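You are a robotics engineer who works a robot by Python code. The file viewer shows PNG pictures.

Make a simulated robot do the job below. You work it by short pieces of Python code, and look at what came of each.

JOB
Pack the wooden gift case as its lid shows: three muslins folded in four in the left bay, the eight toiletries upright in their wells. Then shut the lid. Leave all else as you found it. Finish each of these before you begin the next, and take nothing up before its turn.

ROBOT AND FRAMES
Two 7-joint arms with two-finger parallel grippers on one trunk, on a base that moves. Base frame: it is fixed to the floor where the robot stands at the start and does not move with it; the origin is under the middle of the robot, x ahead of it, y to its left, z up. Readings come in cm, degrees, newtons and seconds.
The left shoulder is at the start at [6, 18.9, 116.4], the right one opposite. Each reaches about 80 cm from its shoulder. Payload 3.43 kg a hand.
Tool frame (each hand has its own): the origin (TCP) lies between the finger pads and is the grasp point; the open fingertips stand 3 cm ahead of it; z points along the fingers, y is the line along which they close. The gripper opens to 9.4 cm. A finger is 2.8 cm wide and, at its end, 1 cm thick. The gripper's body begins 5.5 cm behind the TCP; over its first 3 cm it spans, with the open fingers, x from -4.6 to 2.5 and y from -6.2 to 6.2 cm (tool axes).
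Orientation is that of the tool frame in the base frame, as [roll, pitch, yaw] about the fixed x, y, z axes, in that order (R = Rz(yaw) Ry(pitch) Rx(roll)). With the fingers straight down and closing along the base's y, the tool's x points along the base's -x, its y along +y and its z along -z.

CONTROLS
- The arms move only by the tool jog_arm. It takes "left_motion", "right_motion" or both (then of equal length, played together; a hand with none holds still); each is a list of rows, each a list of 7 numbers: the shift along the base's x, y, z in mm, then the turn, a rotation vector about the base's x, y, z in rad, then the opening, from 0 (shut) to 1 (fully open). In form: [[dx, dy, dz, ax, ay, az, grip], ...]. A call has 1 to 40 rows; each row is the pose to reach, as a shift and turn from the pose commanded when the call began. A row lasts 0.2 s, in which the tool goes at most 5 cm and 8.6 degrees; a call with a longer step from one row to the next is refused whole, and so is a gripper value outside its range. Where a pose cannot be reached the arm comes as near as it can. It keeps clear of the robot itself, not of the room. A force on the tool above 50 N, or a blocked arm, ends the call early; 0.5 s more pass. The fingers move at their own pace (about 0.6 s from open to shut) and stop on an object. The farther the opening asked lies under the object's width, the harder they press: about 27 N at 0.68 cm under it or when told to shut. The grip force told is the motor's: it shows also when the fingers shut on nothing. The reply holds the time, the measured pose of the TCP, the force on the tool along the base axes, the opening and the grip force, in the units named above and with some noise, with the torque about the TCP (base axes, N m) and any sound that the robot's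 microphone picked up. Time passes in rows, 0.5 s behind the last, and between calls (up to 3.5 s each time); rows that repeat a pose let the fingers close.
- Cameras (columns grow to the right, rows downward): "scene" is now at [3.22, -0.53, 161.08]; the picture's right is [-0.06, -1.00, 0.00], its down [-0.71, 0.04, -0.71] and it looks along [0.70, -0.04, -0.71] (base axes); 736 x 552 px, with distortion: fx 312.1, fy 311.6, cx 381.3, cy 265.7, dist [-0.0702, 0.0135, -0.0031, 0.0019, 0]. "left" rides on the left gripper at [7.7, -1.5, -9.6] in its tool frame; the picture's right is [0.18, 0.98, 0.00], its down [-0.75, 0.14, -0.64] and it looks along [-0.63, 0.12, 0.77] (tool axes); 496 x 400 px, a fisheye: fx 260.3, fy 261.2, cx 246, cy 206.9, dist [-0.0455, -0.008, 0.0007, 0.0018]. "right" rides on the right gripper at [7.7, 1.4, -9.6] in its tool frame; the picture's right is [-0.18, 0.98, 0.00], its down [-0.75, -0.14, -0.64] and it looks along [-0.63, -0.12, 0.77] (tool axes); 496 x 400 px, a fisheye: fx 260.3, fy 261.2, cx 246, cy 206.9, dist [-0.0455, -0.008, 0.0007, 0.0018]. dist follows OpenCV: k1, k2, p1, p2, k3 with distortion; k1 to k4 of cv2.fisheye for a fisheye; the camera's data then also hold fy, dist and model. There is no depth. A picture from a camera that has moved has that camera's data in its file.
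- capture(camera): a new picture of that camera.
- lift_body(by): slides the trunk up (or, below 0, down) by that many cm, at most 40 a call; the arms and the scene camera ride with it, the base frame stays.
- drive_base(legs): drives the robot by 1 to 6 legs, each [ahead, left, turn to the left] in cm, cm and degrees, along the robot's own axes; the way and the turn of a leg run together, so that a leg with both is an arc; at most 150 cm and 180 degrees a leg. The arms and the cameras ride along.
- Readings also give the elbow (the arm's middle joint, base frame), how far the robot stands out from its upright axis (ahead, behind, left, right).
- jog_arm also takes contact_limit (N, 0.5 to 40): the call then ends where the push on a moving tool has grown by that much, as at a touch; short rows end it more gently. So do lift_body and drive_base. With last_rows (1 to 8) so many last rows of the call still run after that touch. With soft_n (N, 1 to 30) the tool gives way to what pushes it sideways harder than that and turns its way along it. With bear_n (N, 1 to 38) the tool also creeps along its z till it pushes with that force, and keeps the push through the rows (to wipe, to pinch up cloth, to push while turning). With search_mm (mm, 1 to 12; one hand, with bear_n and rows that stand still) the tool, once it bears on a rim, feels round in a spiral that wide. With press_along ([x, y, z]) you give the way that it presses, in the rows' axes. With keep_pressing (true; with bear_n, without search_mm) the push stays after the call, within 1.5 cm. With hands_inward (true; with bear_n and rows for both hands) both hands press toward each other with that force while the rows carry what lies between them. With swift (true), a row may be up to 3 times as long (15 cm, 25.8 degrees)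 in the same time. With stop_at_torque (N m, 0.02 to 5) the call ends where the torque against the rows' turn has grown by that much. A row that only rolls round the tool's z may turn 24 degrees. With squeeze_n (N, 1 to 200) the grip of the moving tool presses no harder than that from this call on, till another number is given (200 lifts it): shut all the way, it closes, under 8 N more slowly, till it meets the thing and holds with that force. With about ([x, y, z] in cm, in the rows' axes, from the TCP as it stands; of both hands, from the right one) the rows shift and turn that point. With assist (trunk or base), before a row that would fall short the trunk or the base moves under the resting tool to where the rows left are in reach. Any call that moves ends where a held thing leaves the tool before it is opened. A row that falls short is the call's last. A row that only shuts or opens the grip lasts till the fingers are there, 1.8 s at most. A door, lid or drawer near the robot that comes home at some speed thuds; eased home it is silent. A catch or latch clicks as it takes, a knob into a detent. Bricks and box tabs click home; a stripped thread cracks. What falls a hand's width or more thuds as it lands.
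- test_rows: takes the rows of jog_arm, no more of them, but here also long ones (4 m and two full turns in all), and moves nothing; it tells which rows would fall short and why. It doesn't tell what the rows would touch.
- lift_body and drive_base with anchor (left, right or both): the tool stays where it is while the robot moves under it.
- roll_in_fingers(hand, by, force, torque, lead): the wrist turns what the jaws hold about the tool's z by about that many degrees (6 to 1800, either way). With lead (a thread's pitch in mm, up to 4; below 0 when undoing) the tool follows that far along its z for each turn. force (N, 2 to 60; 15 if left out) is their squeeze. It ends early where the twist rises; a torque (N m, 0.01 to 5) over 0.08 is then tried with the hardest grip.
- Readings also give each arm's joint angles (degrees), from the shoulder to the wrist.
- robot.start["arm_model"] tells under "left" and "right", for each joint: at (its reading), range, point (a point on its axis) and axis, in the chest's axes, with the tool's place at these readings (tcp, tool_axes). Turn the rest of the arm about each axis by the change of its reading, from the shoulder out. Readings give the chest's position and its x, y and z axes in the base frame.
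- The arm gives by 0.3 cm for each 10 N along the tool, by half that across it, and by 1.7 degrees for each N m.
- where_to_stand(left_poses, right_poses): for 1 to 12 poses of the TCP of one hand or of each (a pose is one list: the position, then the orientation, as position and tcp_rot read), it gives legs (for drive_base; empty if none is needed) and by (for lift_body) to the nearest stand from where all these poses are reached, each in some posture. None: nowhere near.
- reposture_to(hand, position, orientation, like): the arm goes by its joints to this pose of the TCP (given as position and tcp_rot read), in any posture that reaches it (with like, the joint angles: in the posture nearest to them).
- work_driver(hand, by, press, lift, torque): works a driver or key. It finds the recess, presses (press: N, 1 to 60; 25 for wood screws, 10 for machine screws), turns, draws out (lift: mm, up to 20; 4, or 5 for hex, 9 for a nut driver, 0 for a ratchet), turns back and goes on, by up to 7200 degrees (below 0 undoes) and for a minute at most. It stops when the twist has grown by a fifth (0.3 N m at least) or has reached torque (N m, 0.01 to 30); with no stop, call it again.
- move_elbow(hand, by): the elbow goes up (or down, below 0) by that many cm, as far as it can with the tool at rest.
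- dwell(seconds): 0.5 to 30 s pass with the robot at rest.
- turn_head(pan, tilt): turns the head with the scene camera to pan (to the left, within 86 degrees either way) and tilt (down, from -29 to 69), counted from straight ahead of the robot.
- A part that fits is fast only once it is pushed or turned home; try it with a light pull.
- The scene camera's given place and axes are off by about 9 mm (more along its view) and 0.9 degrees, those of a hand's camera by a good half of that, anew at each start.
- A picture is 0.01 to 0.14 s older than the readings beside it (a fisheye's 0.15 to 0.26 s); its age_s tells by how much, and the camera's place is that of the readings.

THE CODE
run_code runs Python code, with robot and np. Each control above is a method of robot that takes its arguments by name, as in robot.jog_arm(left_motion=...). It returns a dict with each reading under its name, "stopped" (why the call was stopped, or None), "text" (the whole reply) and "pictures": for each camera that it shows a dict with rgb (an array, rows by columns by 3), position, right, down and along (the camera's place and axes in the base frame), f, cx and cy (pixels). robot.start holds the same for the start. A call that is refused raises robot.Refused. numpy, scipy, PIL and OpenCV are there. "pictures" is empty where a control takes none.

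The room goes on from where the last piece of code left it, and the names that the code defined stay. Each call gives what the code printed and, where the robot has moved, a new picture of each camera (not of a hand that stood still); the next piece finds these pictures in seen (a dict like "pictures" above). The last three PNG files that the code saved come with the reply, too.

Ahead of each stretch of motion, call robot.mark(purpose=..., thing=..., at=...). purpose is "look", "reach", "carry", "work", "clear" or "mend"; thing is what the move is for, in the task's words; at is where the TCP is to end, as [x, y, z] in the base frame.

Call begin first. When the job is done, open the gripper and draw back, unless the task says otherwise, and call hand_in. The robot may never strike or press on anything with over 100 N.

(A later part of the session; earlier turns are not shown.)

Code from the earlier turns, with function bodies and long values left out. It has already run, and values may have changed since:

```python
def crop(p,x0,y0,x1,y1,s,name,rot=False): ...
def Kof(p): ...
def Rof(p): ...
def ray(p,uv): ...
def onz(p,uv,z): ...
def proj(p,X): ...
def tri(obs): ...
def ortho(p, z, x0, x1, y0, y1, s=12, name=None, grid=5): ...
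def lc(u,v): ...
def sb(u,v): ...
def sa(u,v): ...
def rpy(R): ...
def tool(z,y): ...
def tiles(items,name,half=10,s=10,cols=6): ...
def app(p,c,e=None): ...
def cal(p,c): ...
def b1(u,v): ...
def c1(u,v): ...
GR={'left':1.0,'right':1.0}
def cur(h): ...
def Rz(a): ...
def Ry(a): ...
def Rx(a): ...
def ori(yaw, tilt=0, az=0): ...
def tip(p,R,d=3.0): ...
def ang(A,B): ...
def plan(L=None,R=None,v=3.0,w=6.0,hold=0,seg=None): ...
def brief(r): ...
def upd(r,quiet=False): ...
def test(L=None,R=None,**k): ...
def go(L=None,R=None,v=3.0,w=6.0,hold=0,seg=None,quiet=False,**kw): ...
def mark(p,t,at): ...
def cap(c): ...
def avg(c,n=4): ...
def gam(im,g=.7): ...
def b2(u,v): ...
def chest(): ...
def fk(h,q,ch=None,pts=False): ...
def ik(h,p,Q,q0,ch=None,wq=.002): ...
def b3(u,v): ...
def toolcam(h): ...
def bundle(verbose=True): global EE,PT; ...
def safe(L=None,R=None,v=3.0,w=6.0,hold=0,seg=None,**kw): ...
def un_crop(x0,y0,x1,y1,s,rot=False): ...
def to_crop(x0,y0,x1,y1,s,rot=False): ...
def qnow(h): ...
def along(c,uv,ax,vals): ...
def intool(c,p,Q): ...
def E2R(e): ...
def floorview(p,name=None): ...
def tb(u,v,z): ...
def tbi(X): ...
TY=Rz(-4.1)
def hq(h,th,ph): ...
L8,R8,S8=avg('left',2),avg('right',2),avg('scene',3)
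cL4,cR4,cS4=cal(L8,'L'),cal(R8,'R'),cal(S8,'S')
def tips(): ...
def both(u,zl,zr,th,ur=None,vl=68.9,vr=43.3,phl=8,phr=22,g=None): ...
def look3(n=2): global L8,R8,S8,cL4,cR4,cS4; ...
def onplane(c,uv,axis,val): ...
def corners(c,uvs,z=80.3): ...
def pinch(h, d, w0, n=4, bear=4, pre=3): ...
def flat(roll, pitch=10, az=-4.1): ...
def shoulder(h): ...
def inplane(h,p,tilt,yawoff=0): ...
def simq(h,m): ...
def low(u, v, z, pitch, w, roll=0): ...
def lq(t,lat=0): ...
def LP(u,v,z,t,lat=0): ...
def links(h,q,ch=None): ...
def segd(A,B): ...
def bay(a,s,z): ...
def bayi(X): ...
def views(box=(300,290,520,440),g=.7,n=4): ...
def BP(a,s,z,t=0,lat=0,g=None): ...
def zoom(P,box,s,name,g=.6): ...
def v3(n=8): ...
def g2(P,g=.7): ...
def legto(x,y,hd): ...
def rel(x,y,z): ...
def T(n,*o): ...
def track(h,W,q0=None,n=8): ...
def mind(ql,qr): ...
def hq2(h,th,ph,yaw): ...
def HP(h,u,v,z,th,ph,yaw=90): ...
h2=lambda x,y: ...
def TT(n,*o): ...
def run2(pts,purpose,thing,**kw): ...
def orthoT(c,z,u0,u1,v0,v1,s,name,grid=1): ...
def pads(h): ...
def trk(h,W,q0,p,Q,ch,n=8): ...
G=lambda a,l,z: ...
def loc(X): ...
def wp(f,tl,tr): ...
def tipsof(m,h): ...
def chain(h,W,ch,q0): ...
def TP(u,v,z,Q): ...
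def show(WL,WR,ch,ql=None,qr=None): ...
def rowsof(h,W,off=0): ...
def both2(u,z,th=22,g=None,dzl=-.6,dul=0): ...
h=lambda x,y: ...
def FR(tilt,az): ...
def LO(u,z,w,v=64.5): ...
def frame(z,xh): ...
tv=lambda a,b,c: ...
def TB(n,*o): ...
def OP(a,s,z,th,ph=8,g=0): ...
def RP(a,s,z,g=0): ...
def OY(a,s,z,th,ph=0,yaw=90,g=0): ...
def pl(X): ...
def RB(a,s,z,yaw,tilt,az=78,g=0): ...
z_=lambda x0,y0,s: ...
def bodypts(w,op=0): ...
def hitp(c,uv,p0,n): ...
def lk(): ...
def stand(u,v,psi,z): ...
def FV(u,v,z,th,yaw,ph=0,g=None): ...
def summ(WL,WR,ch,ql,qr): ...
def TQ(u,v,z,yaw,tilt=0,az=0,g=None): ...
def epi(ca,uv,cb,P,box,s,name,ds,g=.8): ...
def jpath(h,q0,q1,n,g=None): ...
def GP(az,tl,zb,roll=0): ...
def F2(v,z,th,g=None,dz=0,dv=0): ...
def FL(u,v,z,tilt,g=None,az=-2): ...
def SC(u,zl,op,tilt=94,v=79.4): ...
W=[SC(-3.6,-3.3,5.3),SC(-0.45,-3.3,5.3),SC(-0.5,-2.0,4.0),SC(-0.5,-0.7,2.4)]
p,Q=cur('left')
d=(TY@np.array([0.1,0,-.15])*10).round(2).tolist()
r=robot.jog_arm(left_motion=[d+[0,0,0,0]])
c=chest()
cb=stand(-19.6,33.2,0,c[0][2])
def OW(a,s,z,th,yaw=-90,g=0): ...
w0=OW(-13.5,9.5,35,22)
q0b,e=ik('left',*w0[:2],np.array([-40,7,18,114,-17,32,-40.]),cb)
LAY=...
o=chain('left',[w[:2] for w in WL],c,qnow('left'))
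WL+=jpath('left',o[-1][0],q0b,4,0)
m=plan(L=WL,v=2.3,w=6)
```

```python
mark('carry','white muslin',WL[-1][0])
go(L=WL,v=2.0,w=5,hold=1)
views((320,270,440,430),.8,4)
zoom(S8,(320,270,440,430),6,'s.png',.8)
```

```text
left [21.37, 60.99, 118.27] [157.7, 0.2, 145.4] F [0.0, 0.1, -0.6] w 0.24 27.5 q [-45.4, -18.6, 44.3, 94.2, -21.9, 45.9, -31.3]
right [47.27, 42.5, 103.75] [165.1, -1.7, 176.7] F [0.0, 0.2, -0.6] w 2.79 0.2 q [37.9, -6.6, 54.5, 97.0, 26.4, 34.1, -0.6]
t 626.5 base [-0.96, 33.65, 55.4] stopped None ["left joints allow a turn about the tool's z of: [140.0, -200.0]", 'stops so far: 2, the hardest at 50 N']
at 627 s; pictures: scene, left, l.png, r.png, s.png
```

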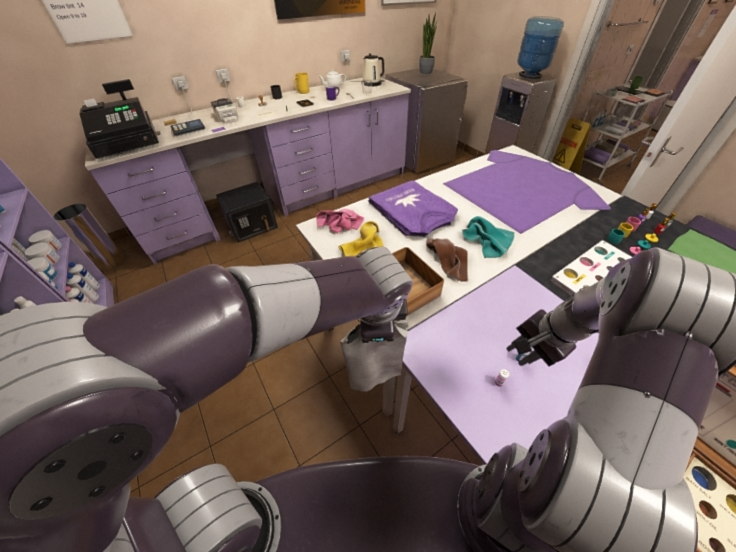

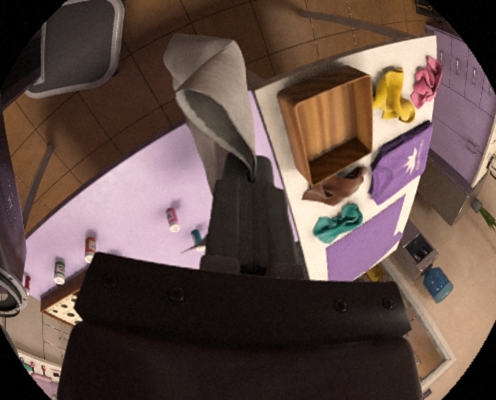

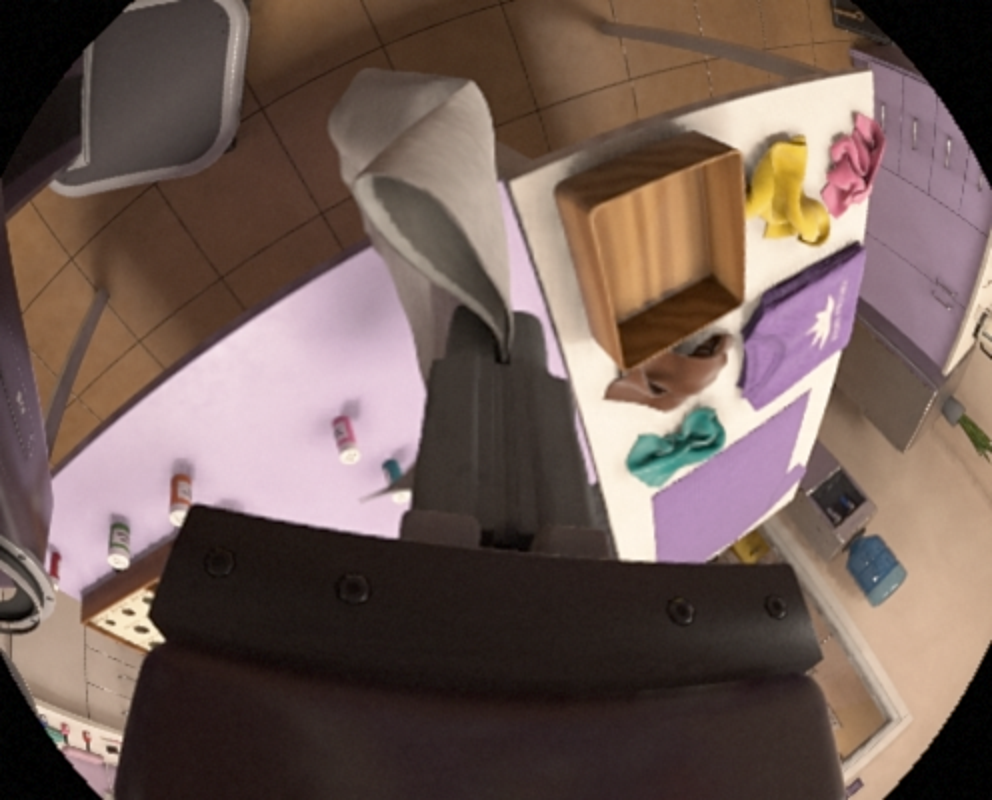

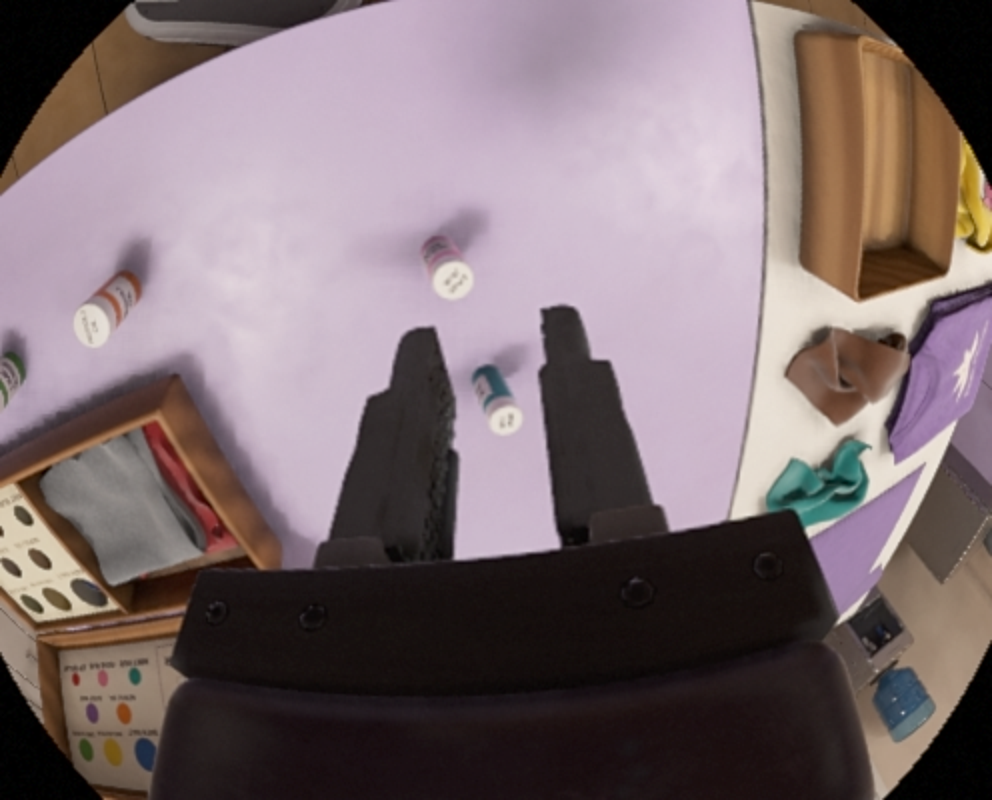

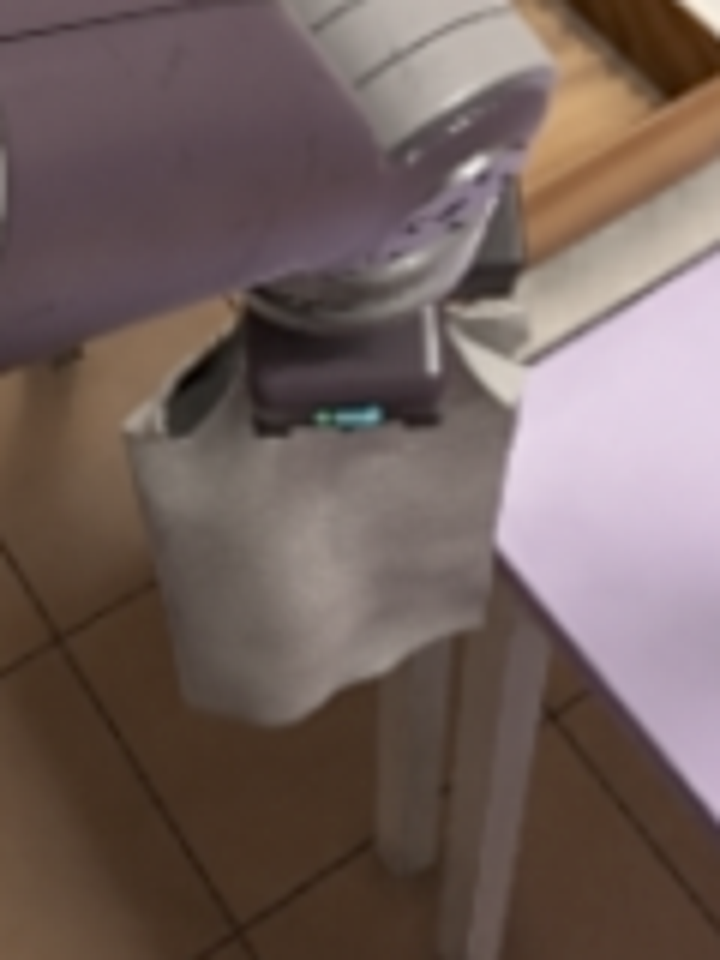

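```python
leg=legto(11.66,17.92,-4.2);print(leg)
mark('carry','white muslin',w0[0])
r=robot.drive_base(legs=[leg]);upd(r)
for hh in ('left','right'):
    p,Q=cur(hh);print(bayi(p+3*Q[:,2]))
```

```text
[4.8, -20.6, -59.6]
left [46.55, 13.16, 118.27] [157.8, 0.6, 86.1] F [0.0, 0.0, -0.6] w 0.24 27.1 q [-45.1, -18.9, 44.4, 94.4, -21.4, 45.6, -31.7]
right [43.84, -18.65, 103.81] [165.2, -1.7, 117.3] F [0.0, 0.3, -0.5] w 2.79 0.0 q [37.8, -6.7, 54.5, 97.0, 26.4, 34.1, -0.6]
t 629.9 base [11.99, 17.91, -4.0] stopped None ['stops so far: 2, the hardest at 50 N']
[-13.6   9.1  35.5]
[-14.5  40.5  20.9]
at 630 s; pictures: scene, right, left
```

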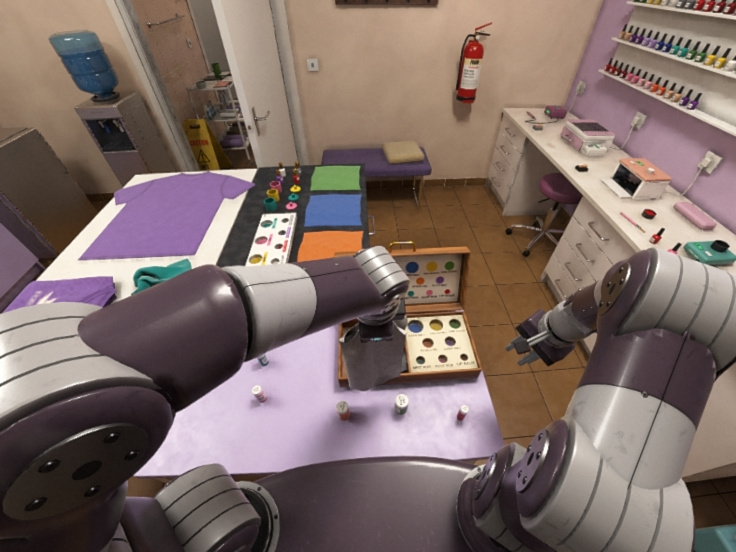

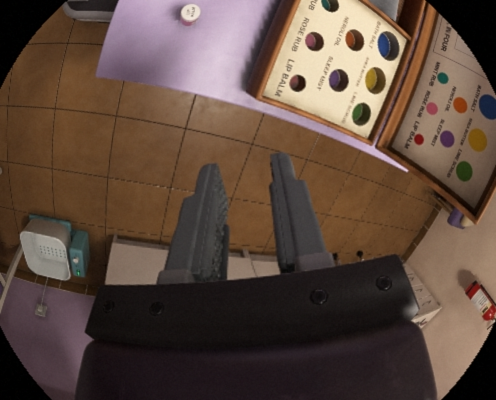

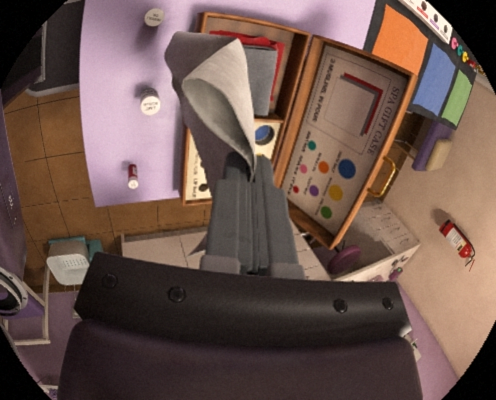

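```python
views((300,270,460,440),.8,5)
zoom(S8,(300,270,460,440),6,'s.png',.8)
```

```text
at 631 s; pictures: l.png, r.png, s.png
```

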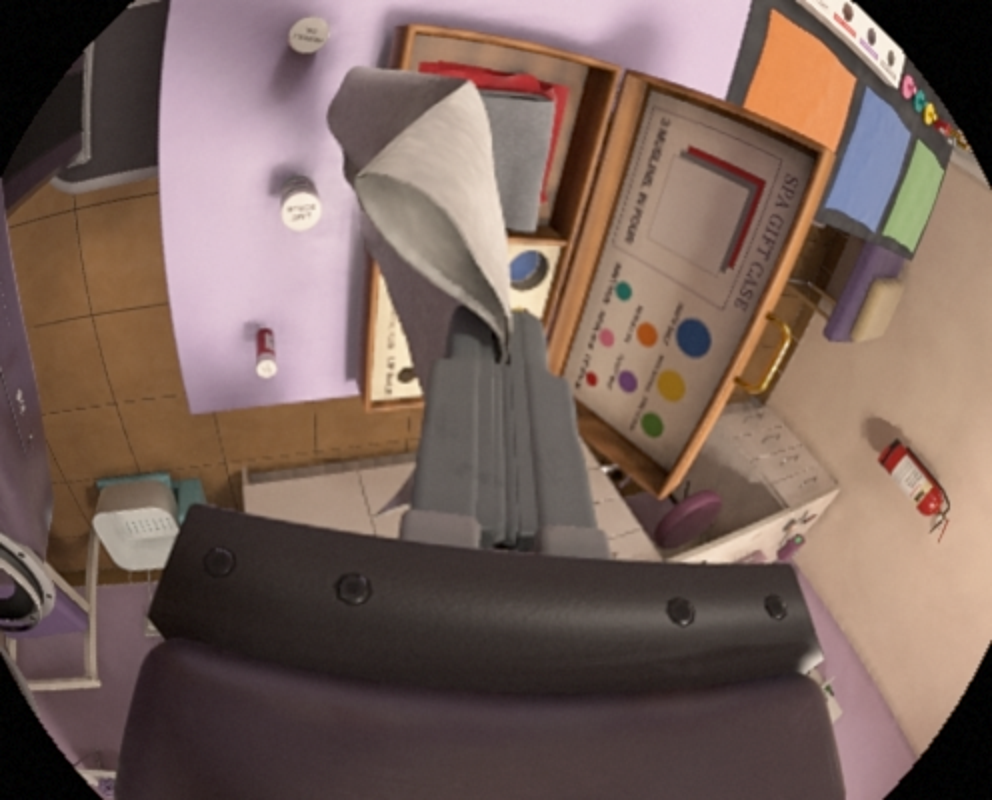

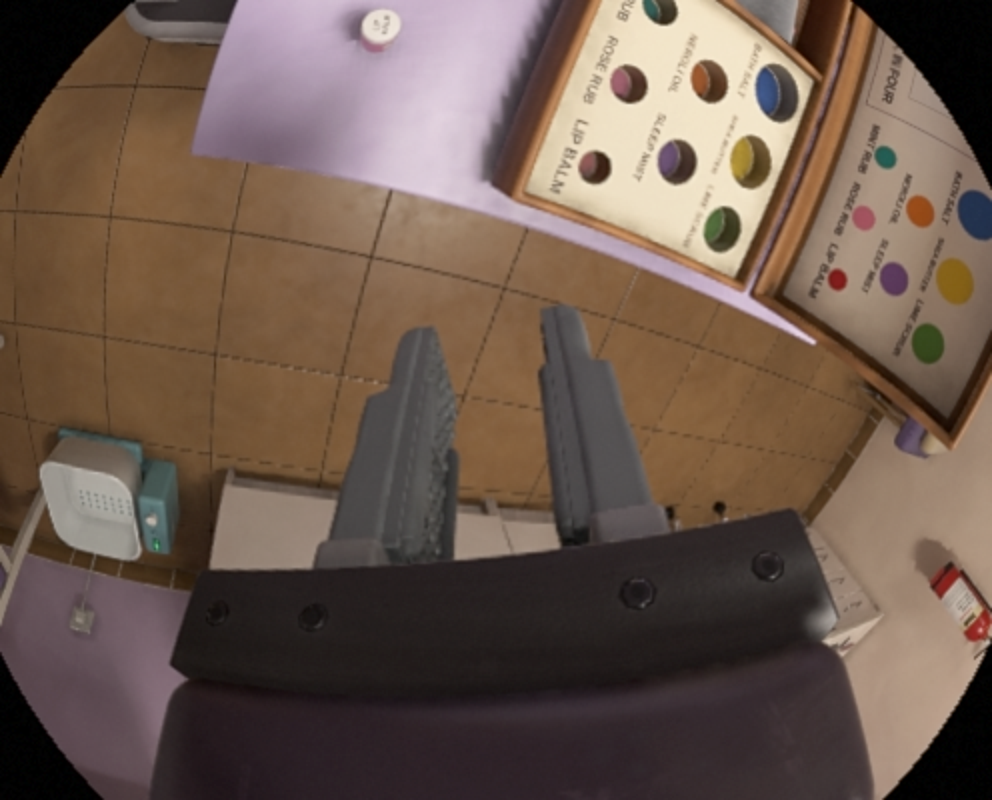

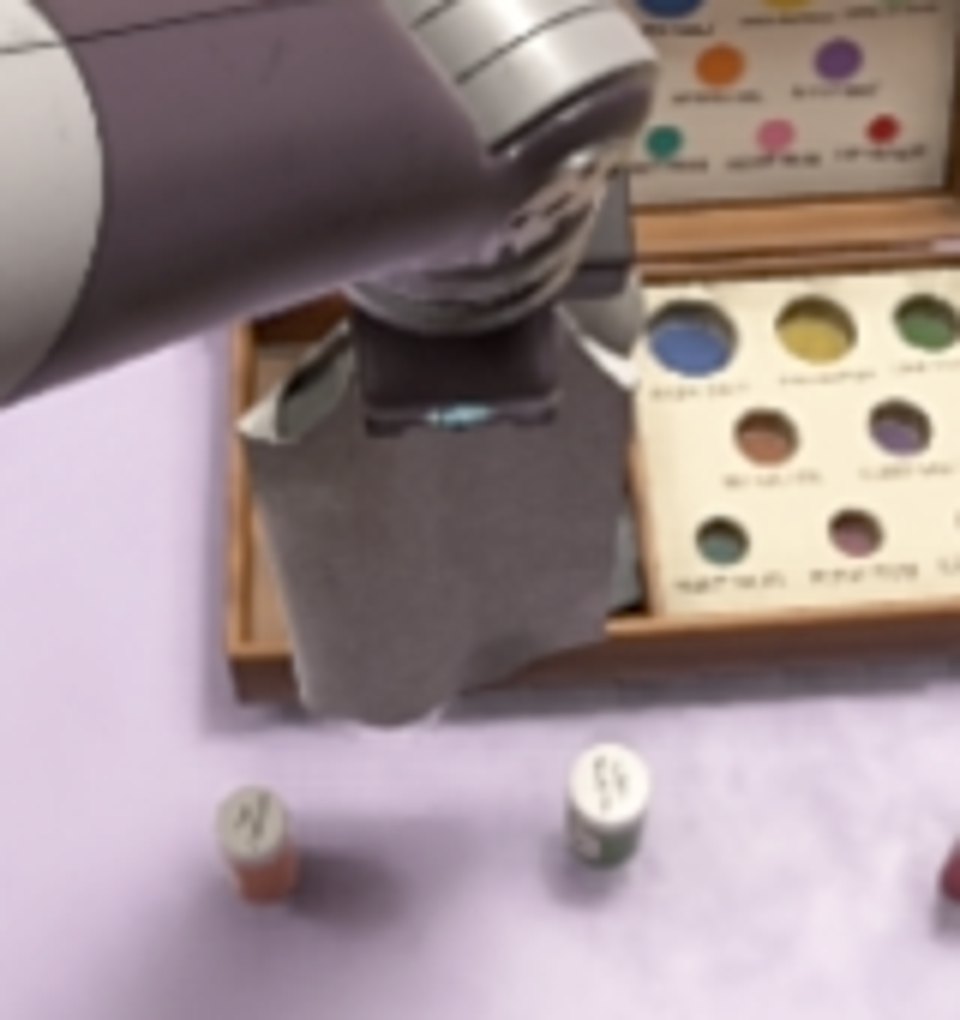

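```python
fs=z_(300,270,6)
TB('spine end',(cL4,h(355,69)),(cS4,fs(308,712)))
TB('bulge',(cL4,h(329,125)),(cS4,fs(395,732)))
print([bayi(onz(cS4,fs(*q),91.3)) for q in ((308,712),(395,732),(470,690),(605,635))])
print([bayi(onz(cL4,h(*q),91.3)) for q in ((355,69),(400,70),(450,78),(329,125),(400,300),(428,385))])
TB('top corner near',(cL4,h(373,514)),(cS4,fs(630,392)))
TB('top spine',(cL4,h(356,178)),(cS4,fs(280,440)))
TB('top kink',(cL4,h(471,80)),(cS4,fs(240,430)))
TB('case FL outer',(cL4,h(406,25)),(cS4,fs(230,655)))
print('back left inner',bayi(onz(cL4,h(612,72),85.4)),'div back',bayi(onz(cL4,h(563,238),85.4)))
print('grey',[bayi(onz(cL4,h(*q),84.3)) for q in ((553,98),(535,232))])
```

```text
spine end [-14.3   3.3   8.7] 2.2
bulge [-16.1   7.1  10.9] 3.7
[array([-15.6,   3.2,  11.3]), array([-16.6,   6.6,  11.3]), array([-15.1,   9.6,  11.3]), array([-13.1,  15.3,  11.3])]
[array([-14.5,   3.5,  11.3]), array([-11.5,   3.4,  11.3]), array([-8. ,  3.7, 11.3]), array([-15.8,   7.6,  11.3]), array([-9.1, 21.6, 11.3]), array([-5.6, 30.7, 11.3])]
top corner near [-17.2  14.4  36.8] 2.5
top spine [-18.    4.2  36.5] 3.6
top kink [-13.5   2.4  29.7] 2.6
case FL outer [-10.6  -0.4   6.3] 1.1
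back left inner [8.8 0.4 5.4] div back [ 8.4 18.2  5.4]
grey [array([4.2, 4.4, 4.3]), array([ 5.7, 18.2,  4.3])]
at 631 s; pictures: none, as the robot has not moved
```

```python
WL=[OW(-13.2,9.4,29,20),OW(-8,9.5,28,20),OW(-1.5,9.6,26.2,23),OW(3.3,9.6,24,26)]
mark('carry','white muslin',WL[-1][0])
safe(L=WL,v=1.8,w=4,hold=1)
views((300,270,460,440),.8,5)
zoom(S8,(320,290,440,410),8,'s.png',.8)
```

```text
left [63.25, 11.3, 106.69] [154.1, -0.1, 85.7] F [0.0, -0.2, -0.4] w 0.24 27.0 q [-31.0, 16.9, 43.1, 71.1, -27.4, 29.0, -37.7]
right [43.89, -18.78, 103.73] [165.2, -1.7, 117.2] F [0.0, 0.7, -1.0] w 2.79 0.2 q [37.9, -7.6, 56.9, 95.5, 26.3, 34.3, -0.6]
t 634.1 base [11.99, 17.91, -4.0] stopped None ["left joints allow a turn about the tool's z of: [140.0, -210.0]", 'stops so far: 2, the hardest at 50 N']
at 634 s; pictures: scene, left, l.png, r.png, s.png
```

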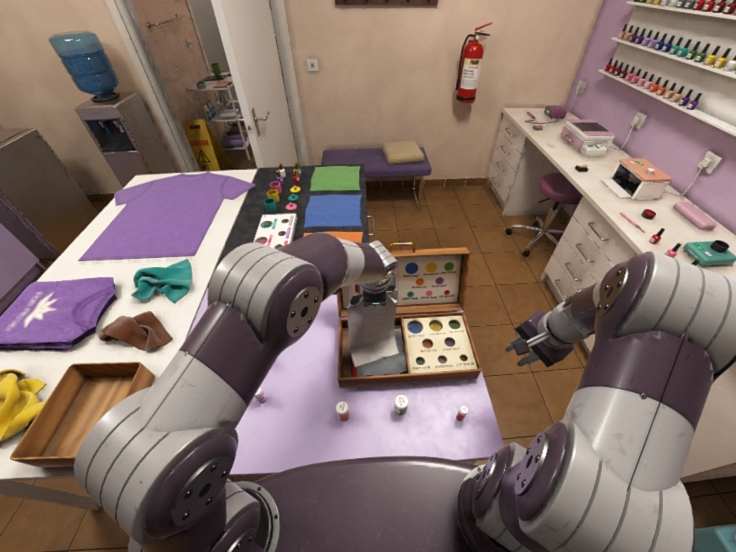

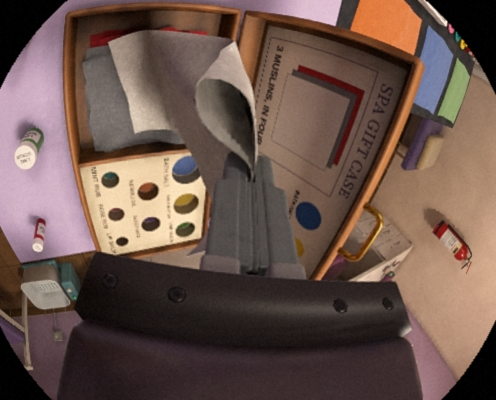

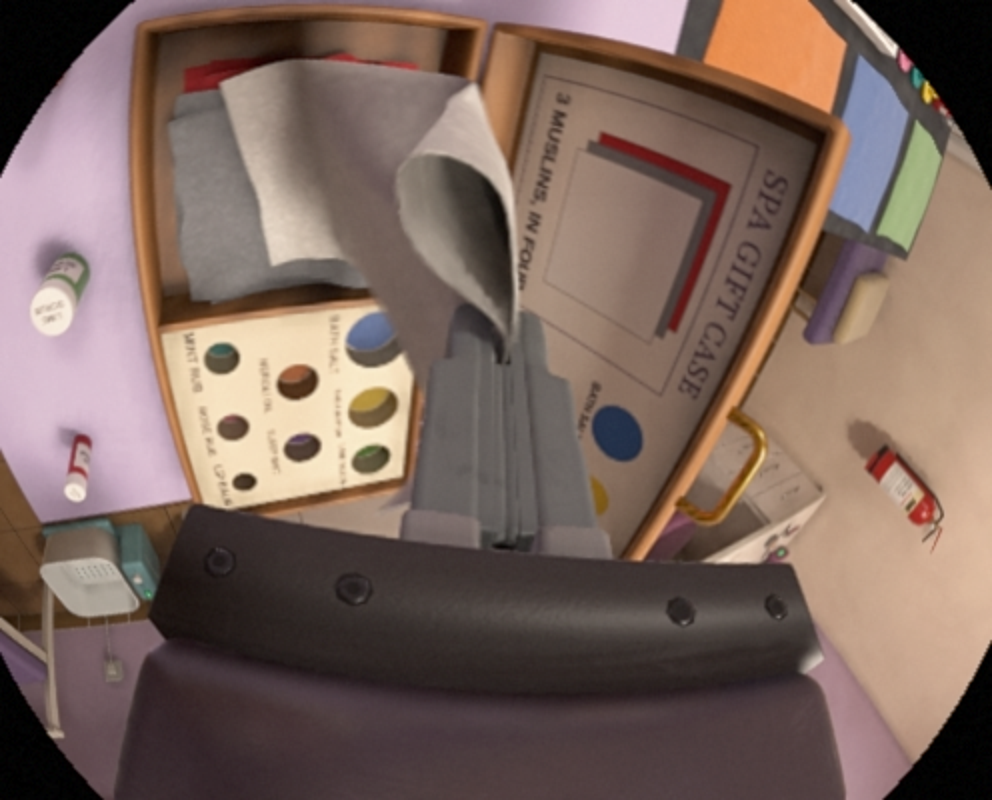

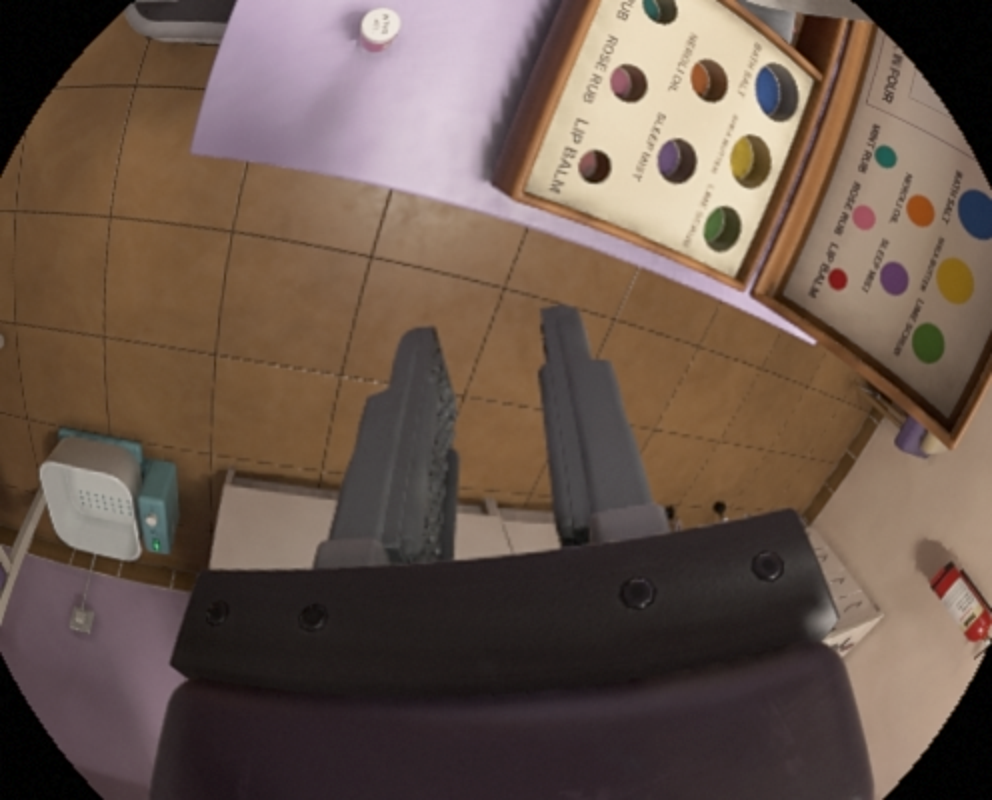

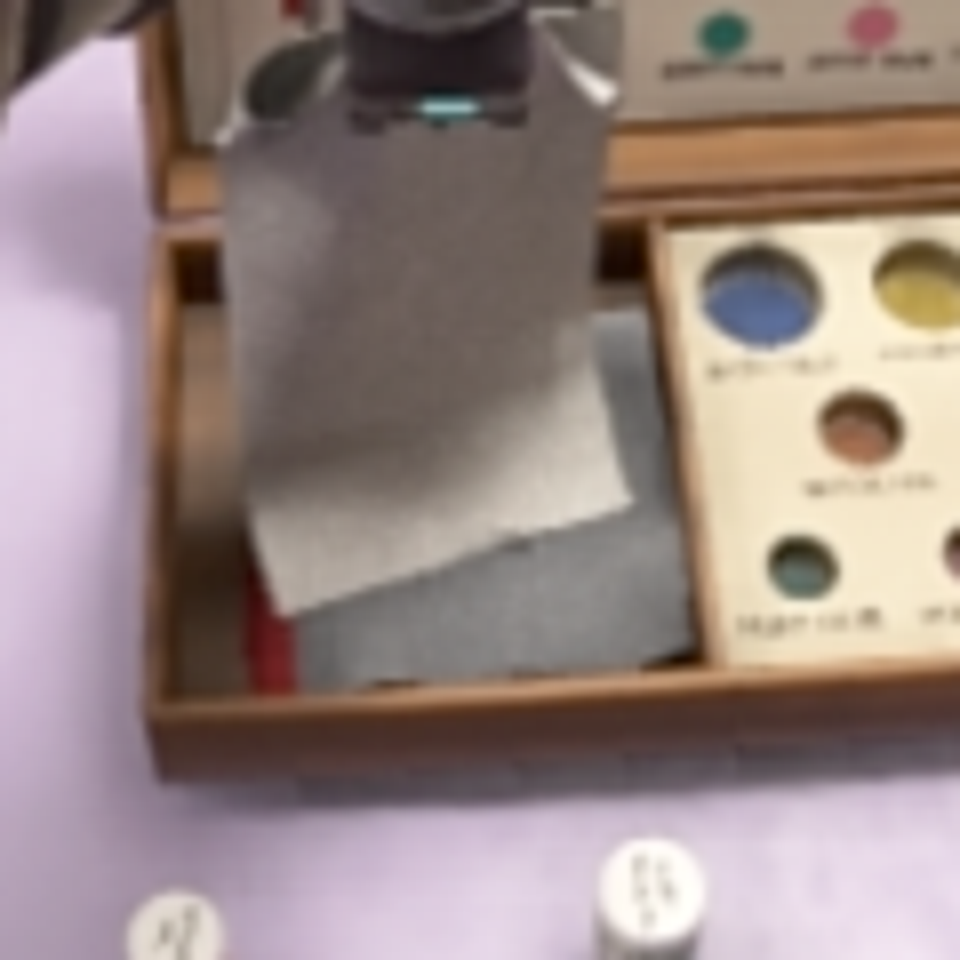

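```python
fs=z_(320,290,8)
TB('spine end',(cL4,h(220,84)),(cS4,fs(283,615)));TB('corner',(cL4,h(272,266)),(cS4,fs(633,503)))
WL=[OW(-1.5,9.6,29,23,-93),OW(-8,9.6,32.3,20,-96),OW(-12.6,9.6,31.5,20,-98),OW(-12.3,9.6,29,20,-98),OW(-7,9.7,28.4,20,-98),OW(-3.8,9.7,26.9,22,-97),OW(0,9.7,23.3,24,-96),OW(4.5,9.7,19,27,-95)]
mark('mend','white muslin',WL[-1][0])
safe(L=WL,v=[2,2,1.5,1,1.5,1.5,1.5,1.5],w=4,hold=1)
views((300,270,460,440),.8,5)
zoom(S8,(320,290,440,410),8,'s.png',.8)
```

```text
spine end [-4.8  3.9  1.6] 1.7
corner [-1.2 16.8  1.8] 1.4
left [64.19, 11.35, 101.69] [153.0, -2.2, 81.4] F [-0.2, -0.1, -0.3] w 0.24 26.9 q [-30.4, 23.5, 45.2, 68.9, -36.4, 22.5, -33.4]
right [43.87, -18.78, 103.73] [165.2, -1.7, 117.2] F [0.1, 0.2, -0.8] w 2.79 0.1 q [37.9, -8.4, 58.7, 94.2, 26.2, 34.4, -0.5]
t 640.6 base [11.99, 17.91, -4.0] stopped None ["left joints allow a turn about the tool's z of: [150.0, -220.0]", 'stops so far: 2, the hardest at 50 N']
at 641 s; pictures: scene, left, l.png, r.png, s.png
```

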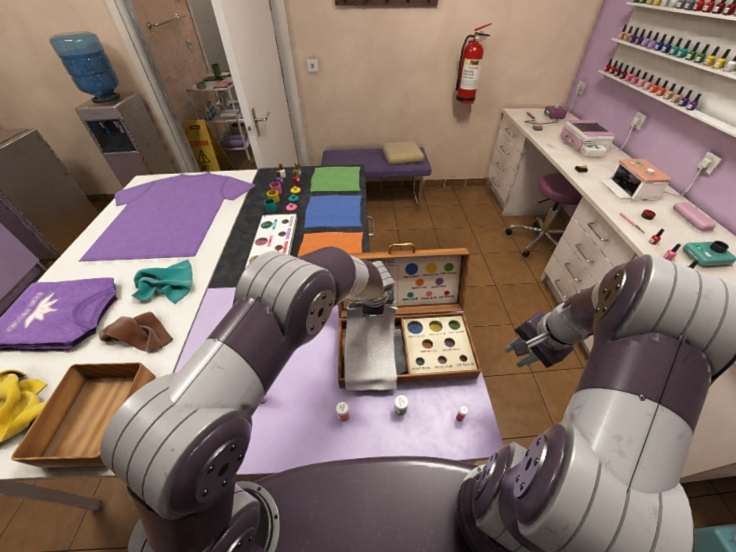

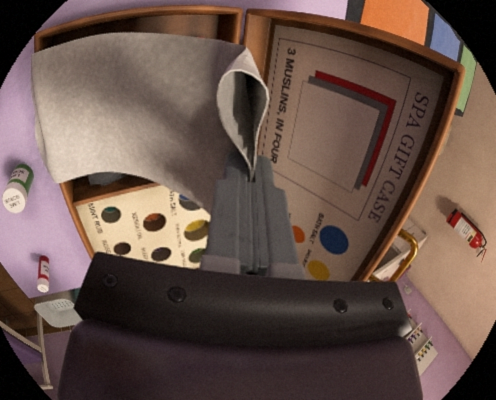

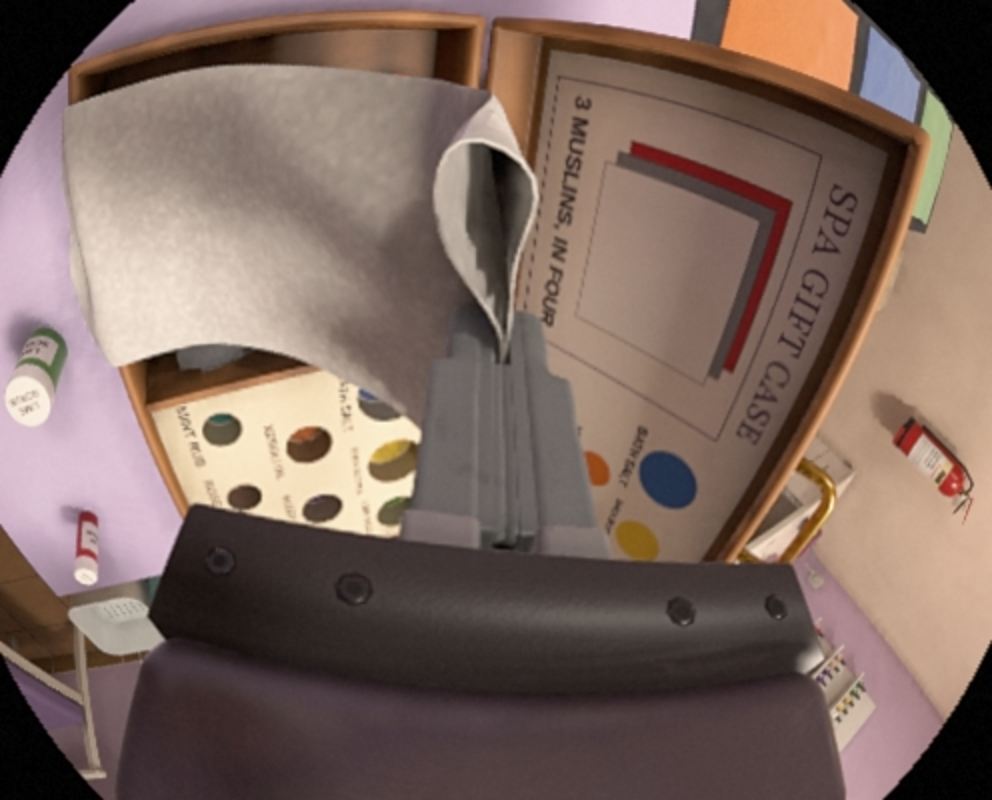

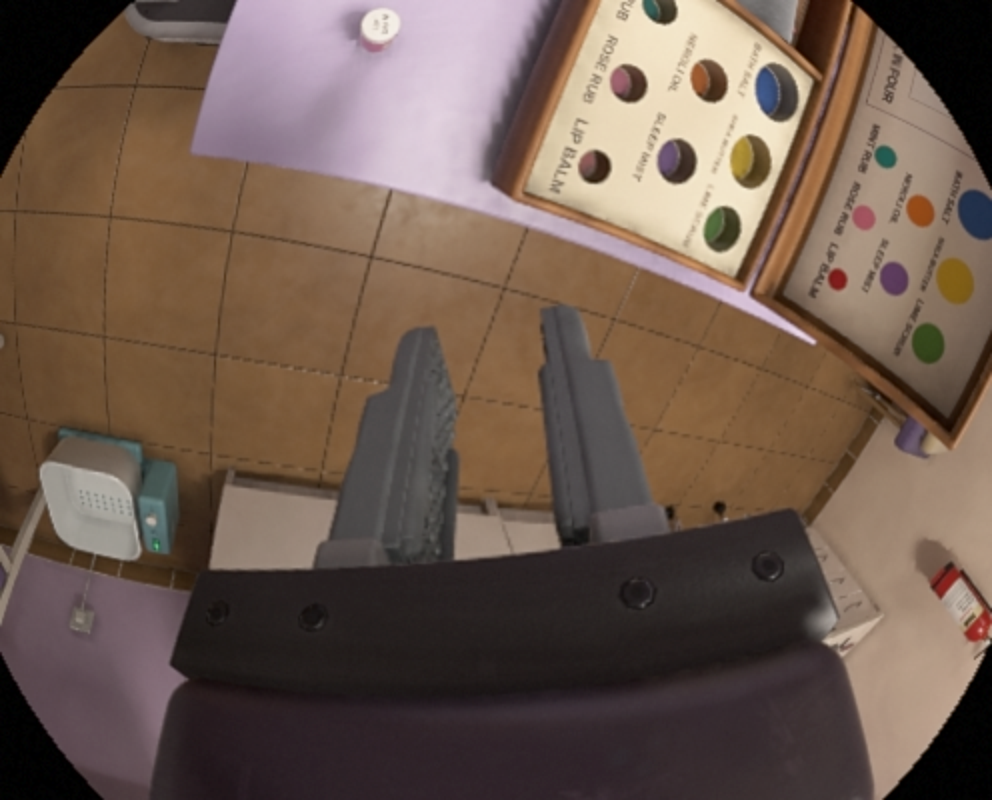

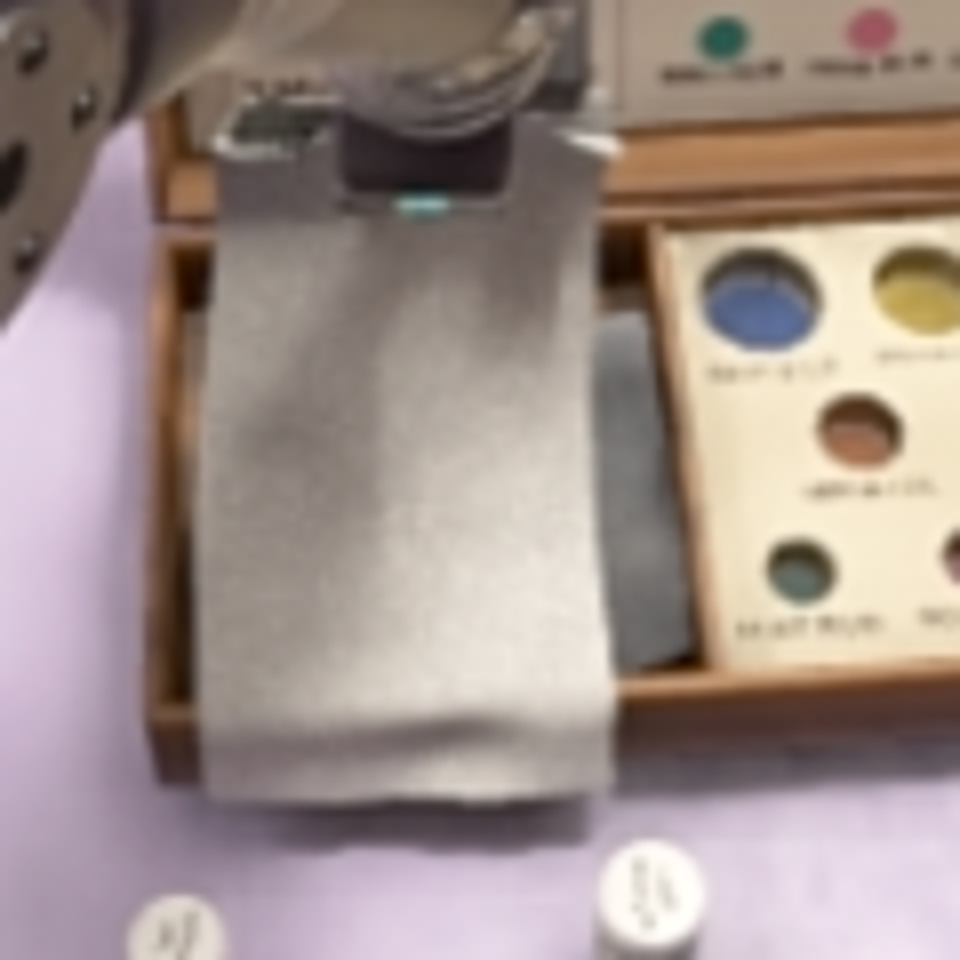

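```python
look3(1) if False else None
print(cur('left'),cur('right'))
```

```text
(array([ 64.19,  11.35, 101.69]), array([[ 0.14942512,  0.87838233,  0.45400068],
       [ 0.98802758, -0.15046872, -0.03406841],
       [ 0.03838781,  0.45365587, -0.89034978]])) (array([ 43.87, -18.78, 103.73]), array([[-0.45689674,  0.86337249,  0.21408715],
       [ 0.88902491,  0.43519287,  0.14227398],
       [ 0.02966624,  0.25533333, -0.96639785]]))
at 641 s; pictures: none, as the robot has not moved
```

```python
views()
```

```text
at 641 s; pictures: l.png, r.png, s.png
```

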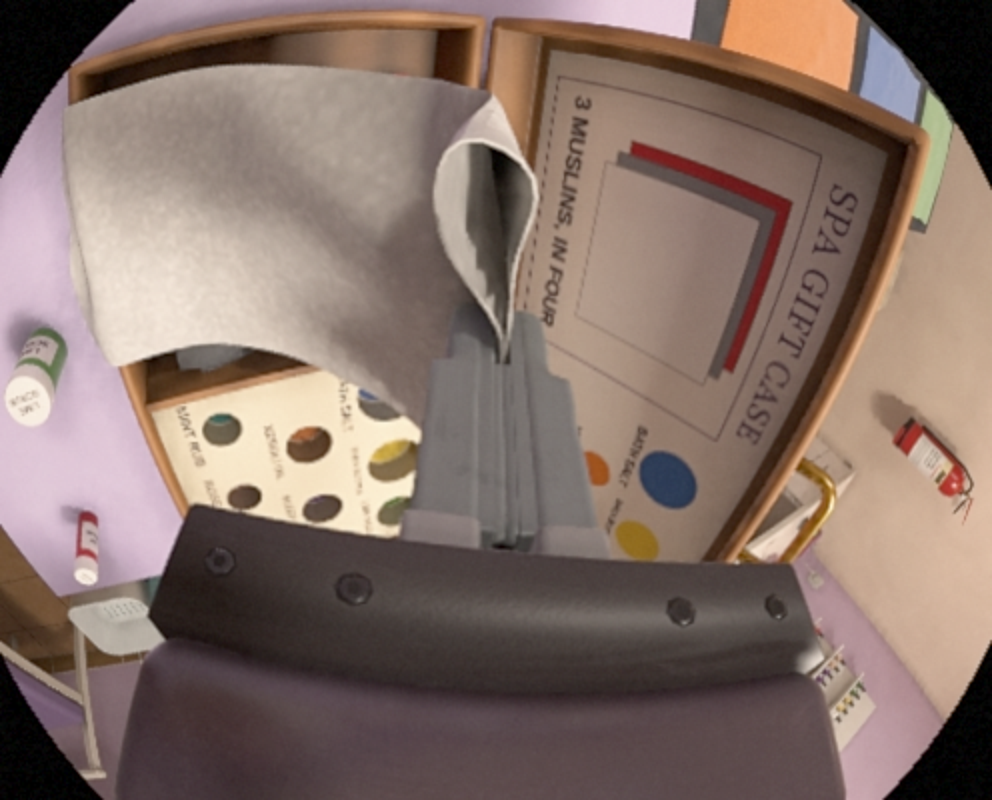

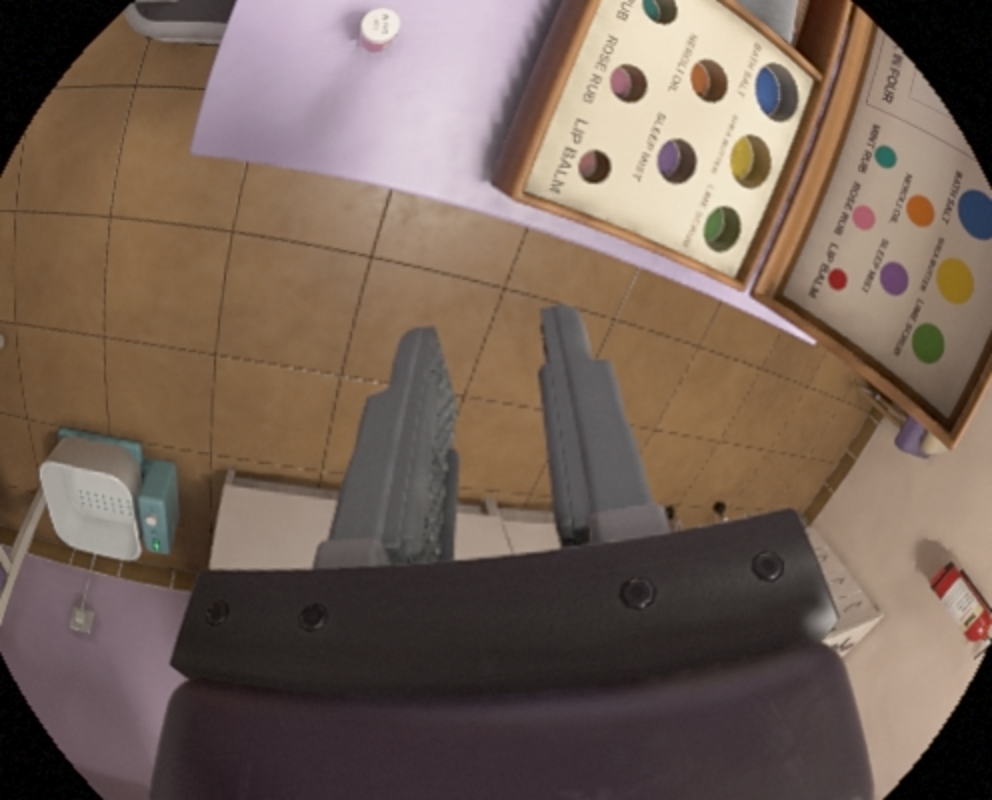

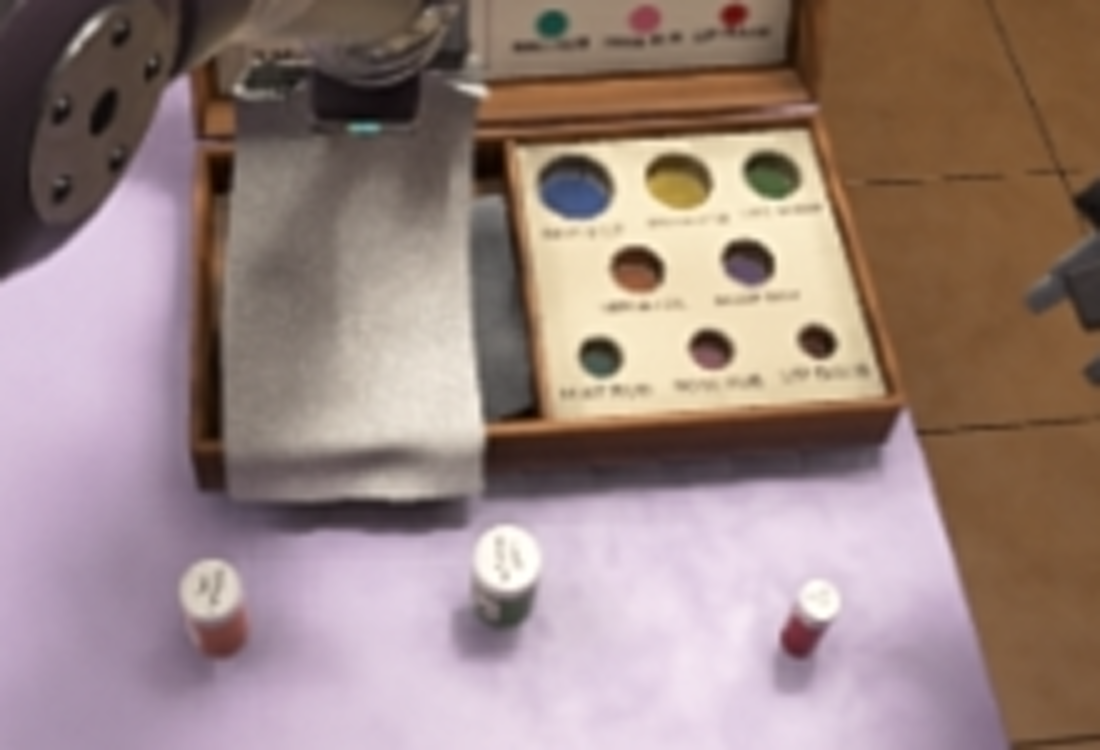

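```python
W=[OW(8.3,11.0,18.0,27,-94)]
mark('work','white muslin',W[-1][0])
safe(L=W,v=1.2,hold=1)
views()
```

```text
left [68.05, 9.66, 100.62] [153.2, -2.0, 82.6] F [0.0, 0.1, -0.4] w 0.24 26.7 q [-29.6, 35.0, 37.5, 60.6, -30.6, 26.3, -39.2]
right [43.91, -18.79, 103.72] [165.2, -1.7, 117.2] F [-0.1, 0.2, -0.9] w 2.79 0.0 q [37.9, -8.4, 58.8, 94.2, 26.2, 34.4, -0.5]
t 641.8 base [11.99, 17.91, -4.0] stopped None ["left joints allow a turn about the tool's z of: [140.0, -220.0]", 'stops so far: 2, the hardest at 50 N']
at 642 s; pictures: scene, left, l.png, r.png, s.png
```

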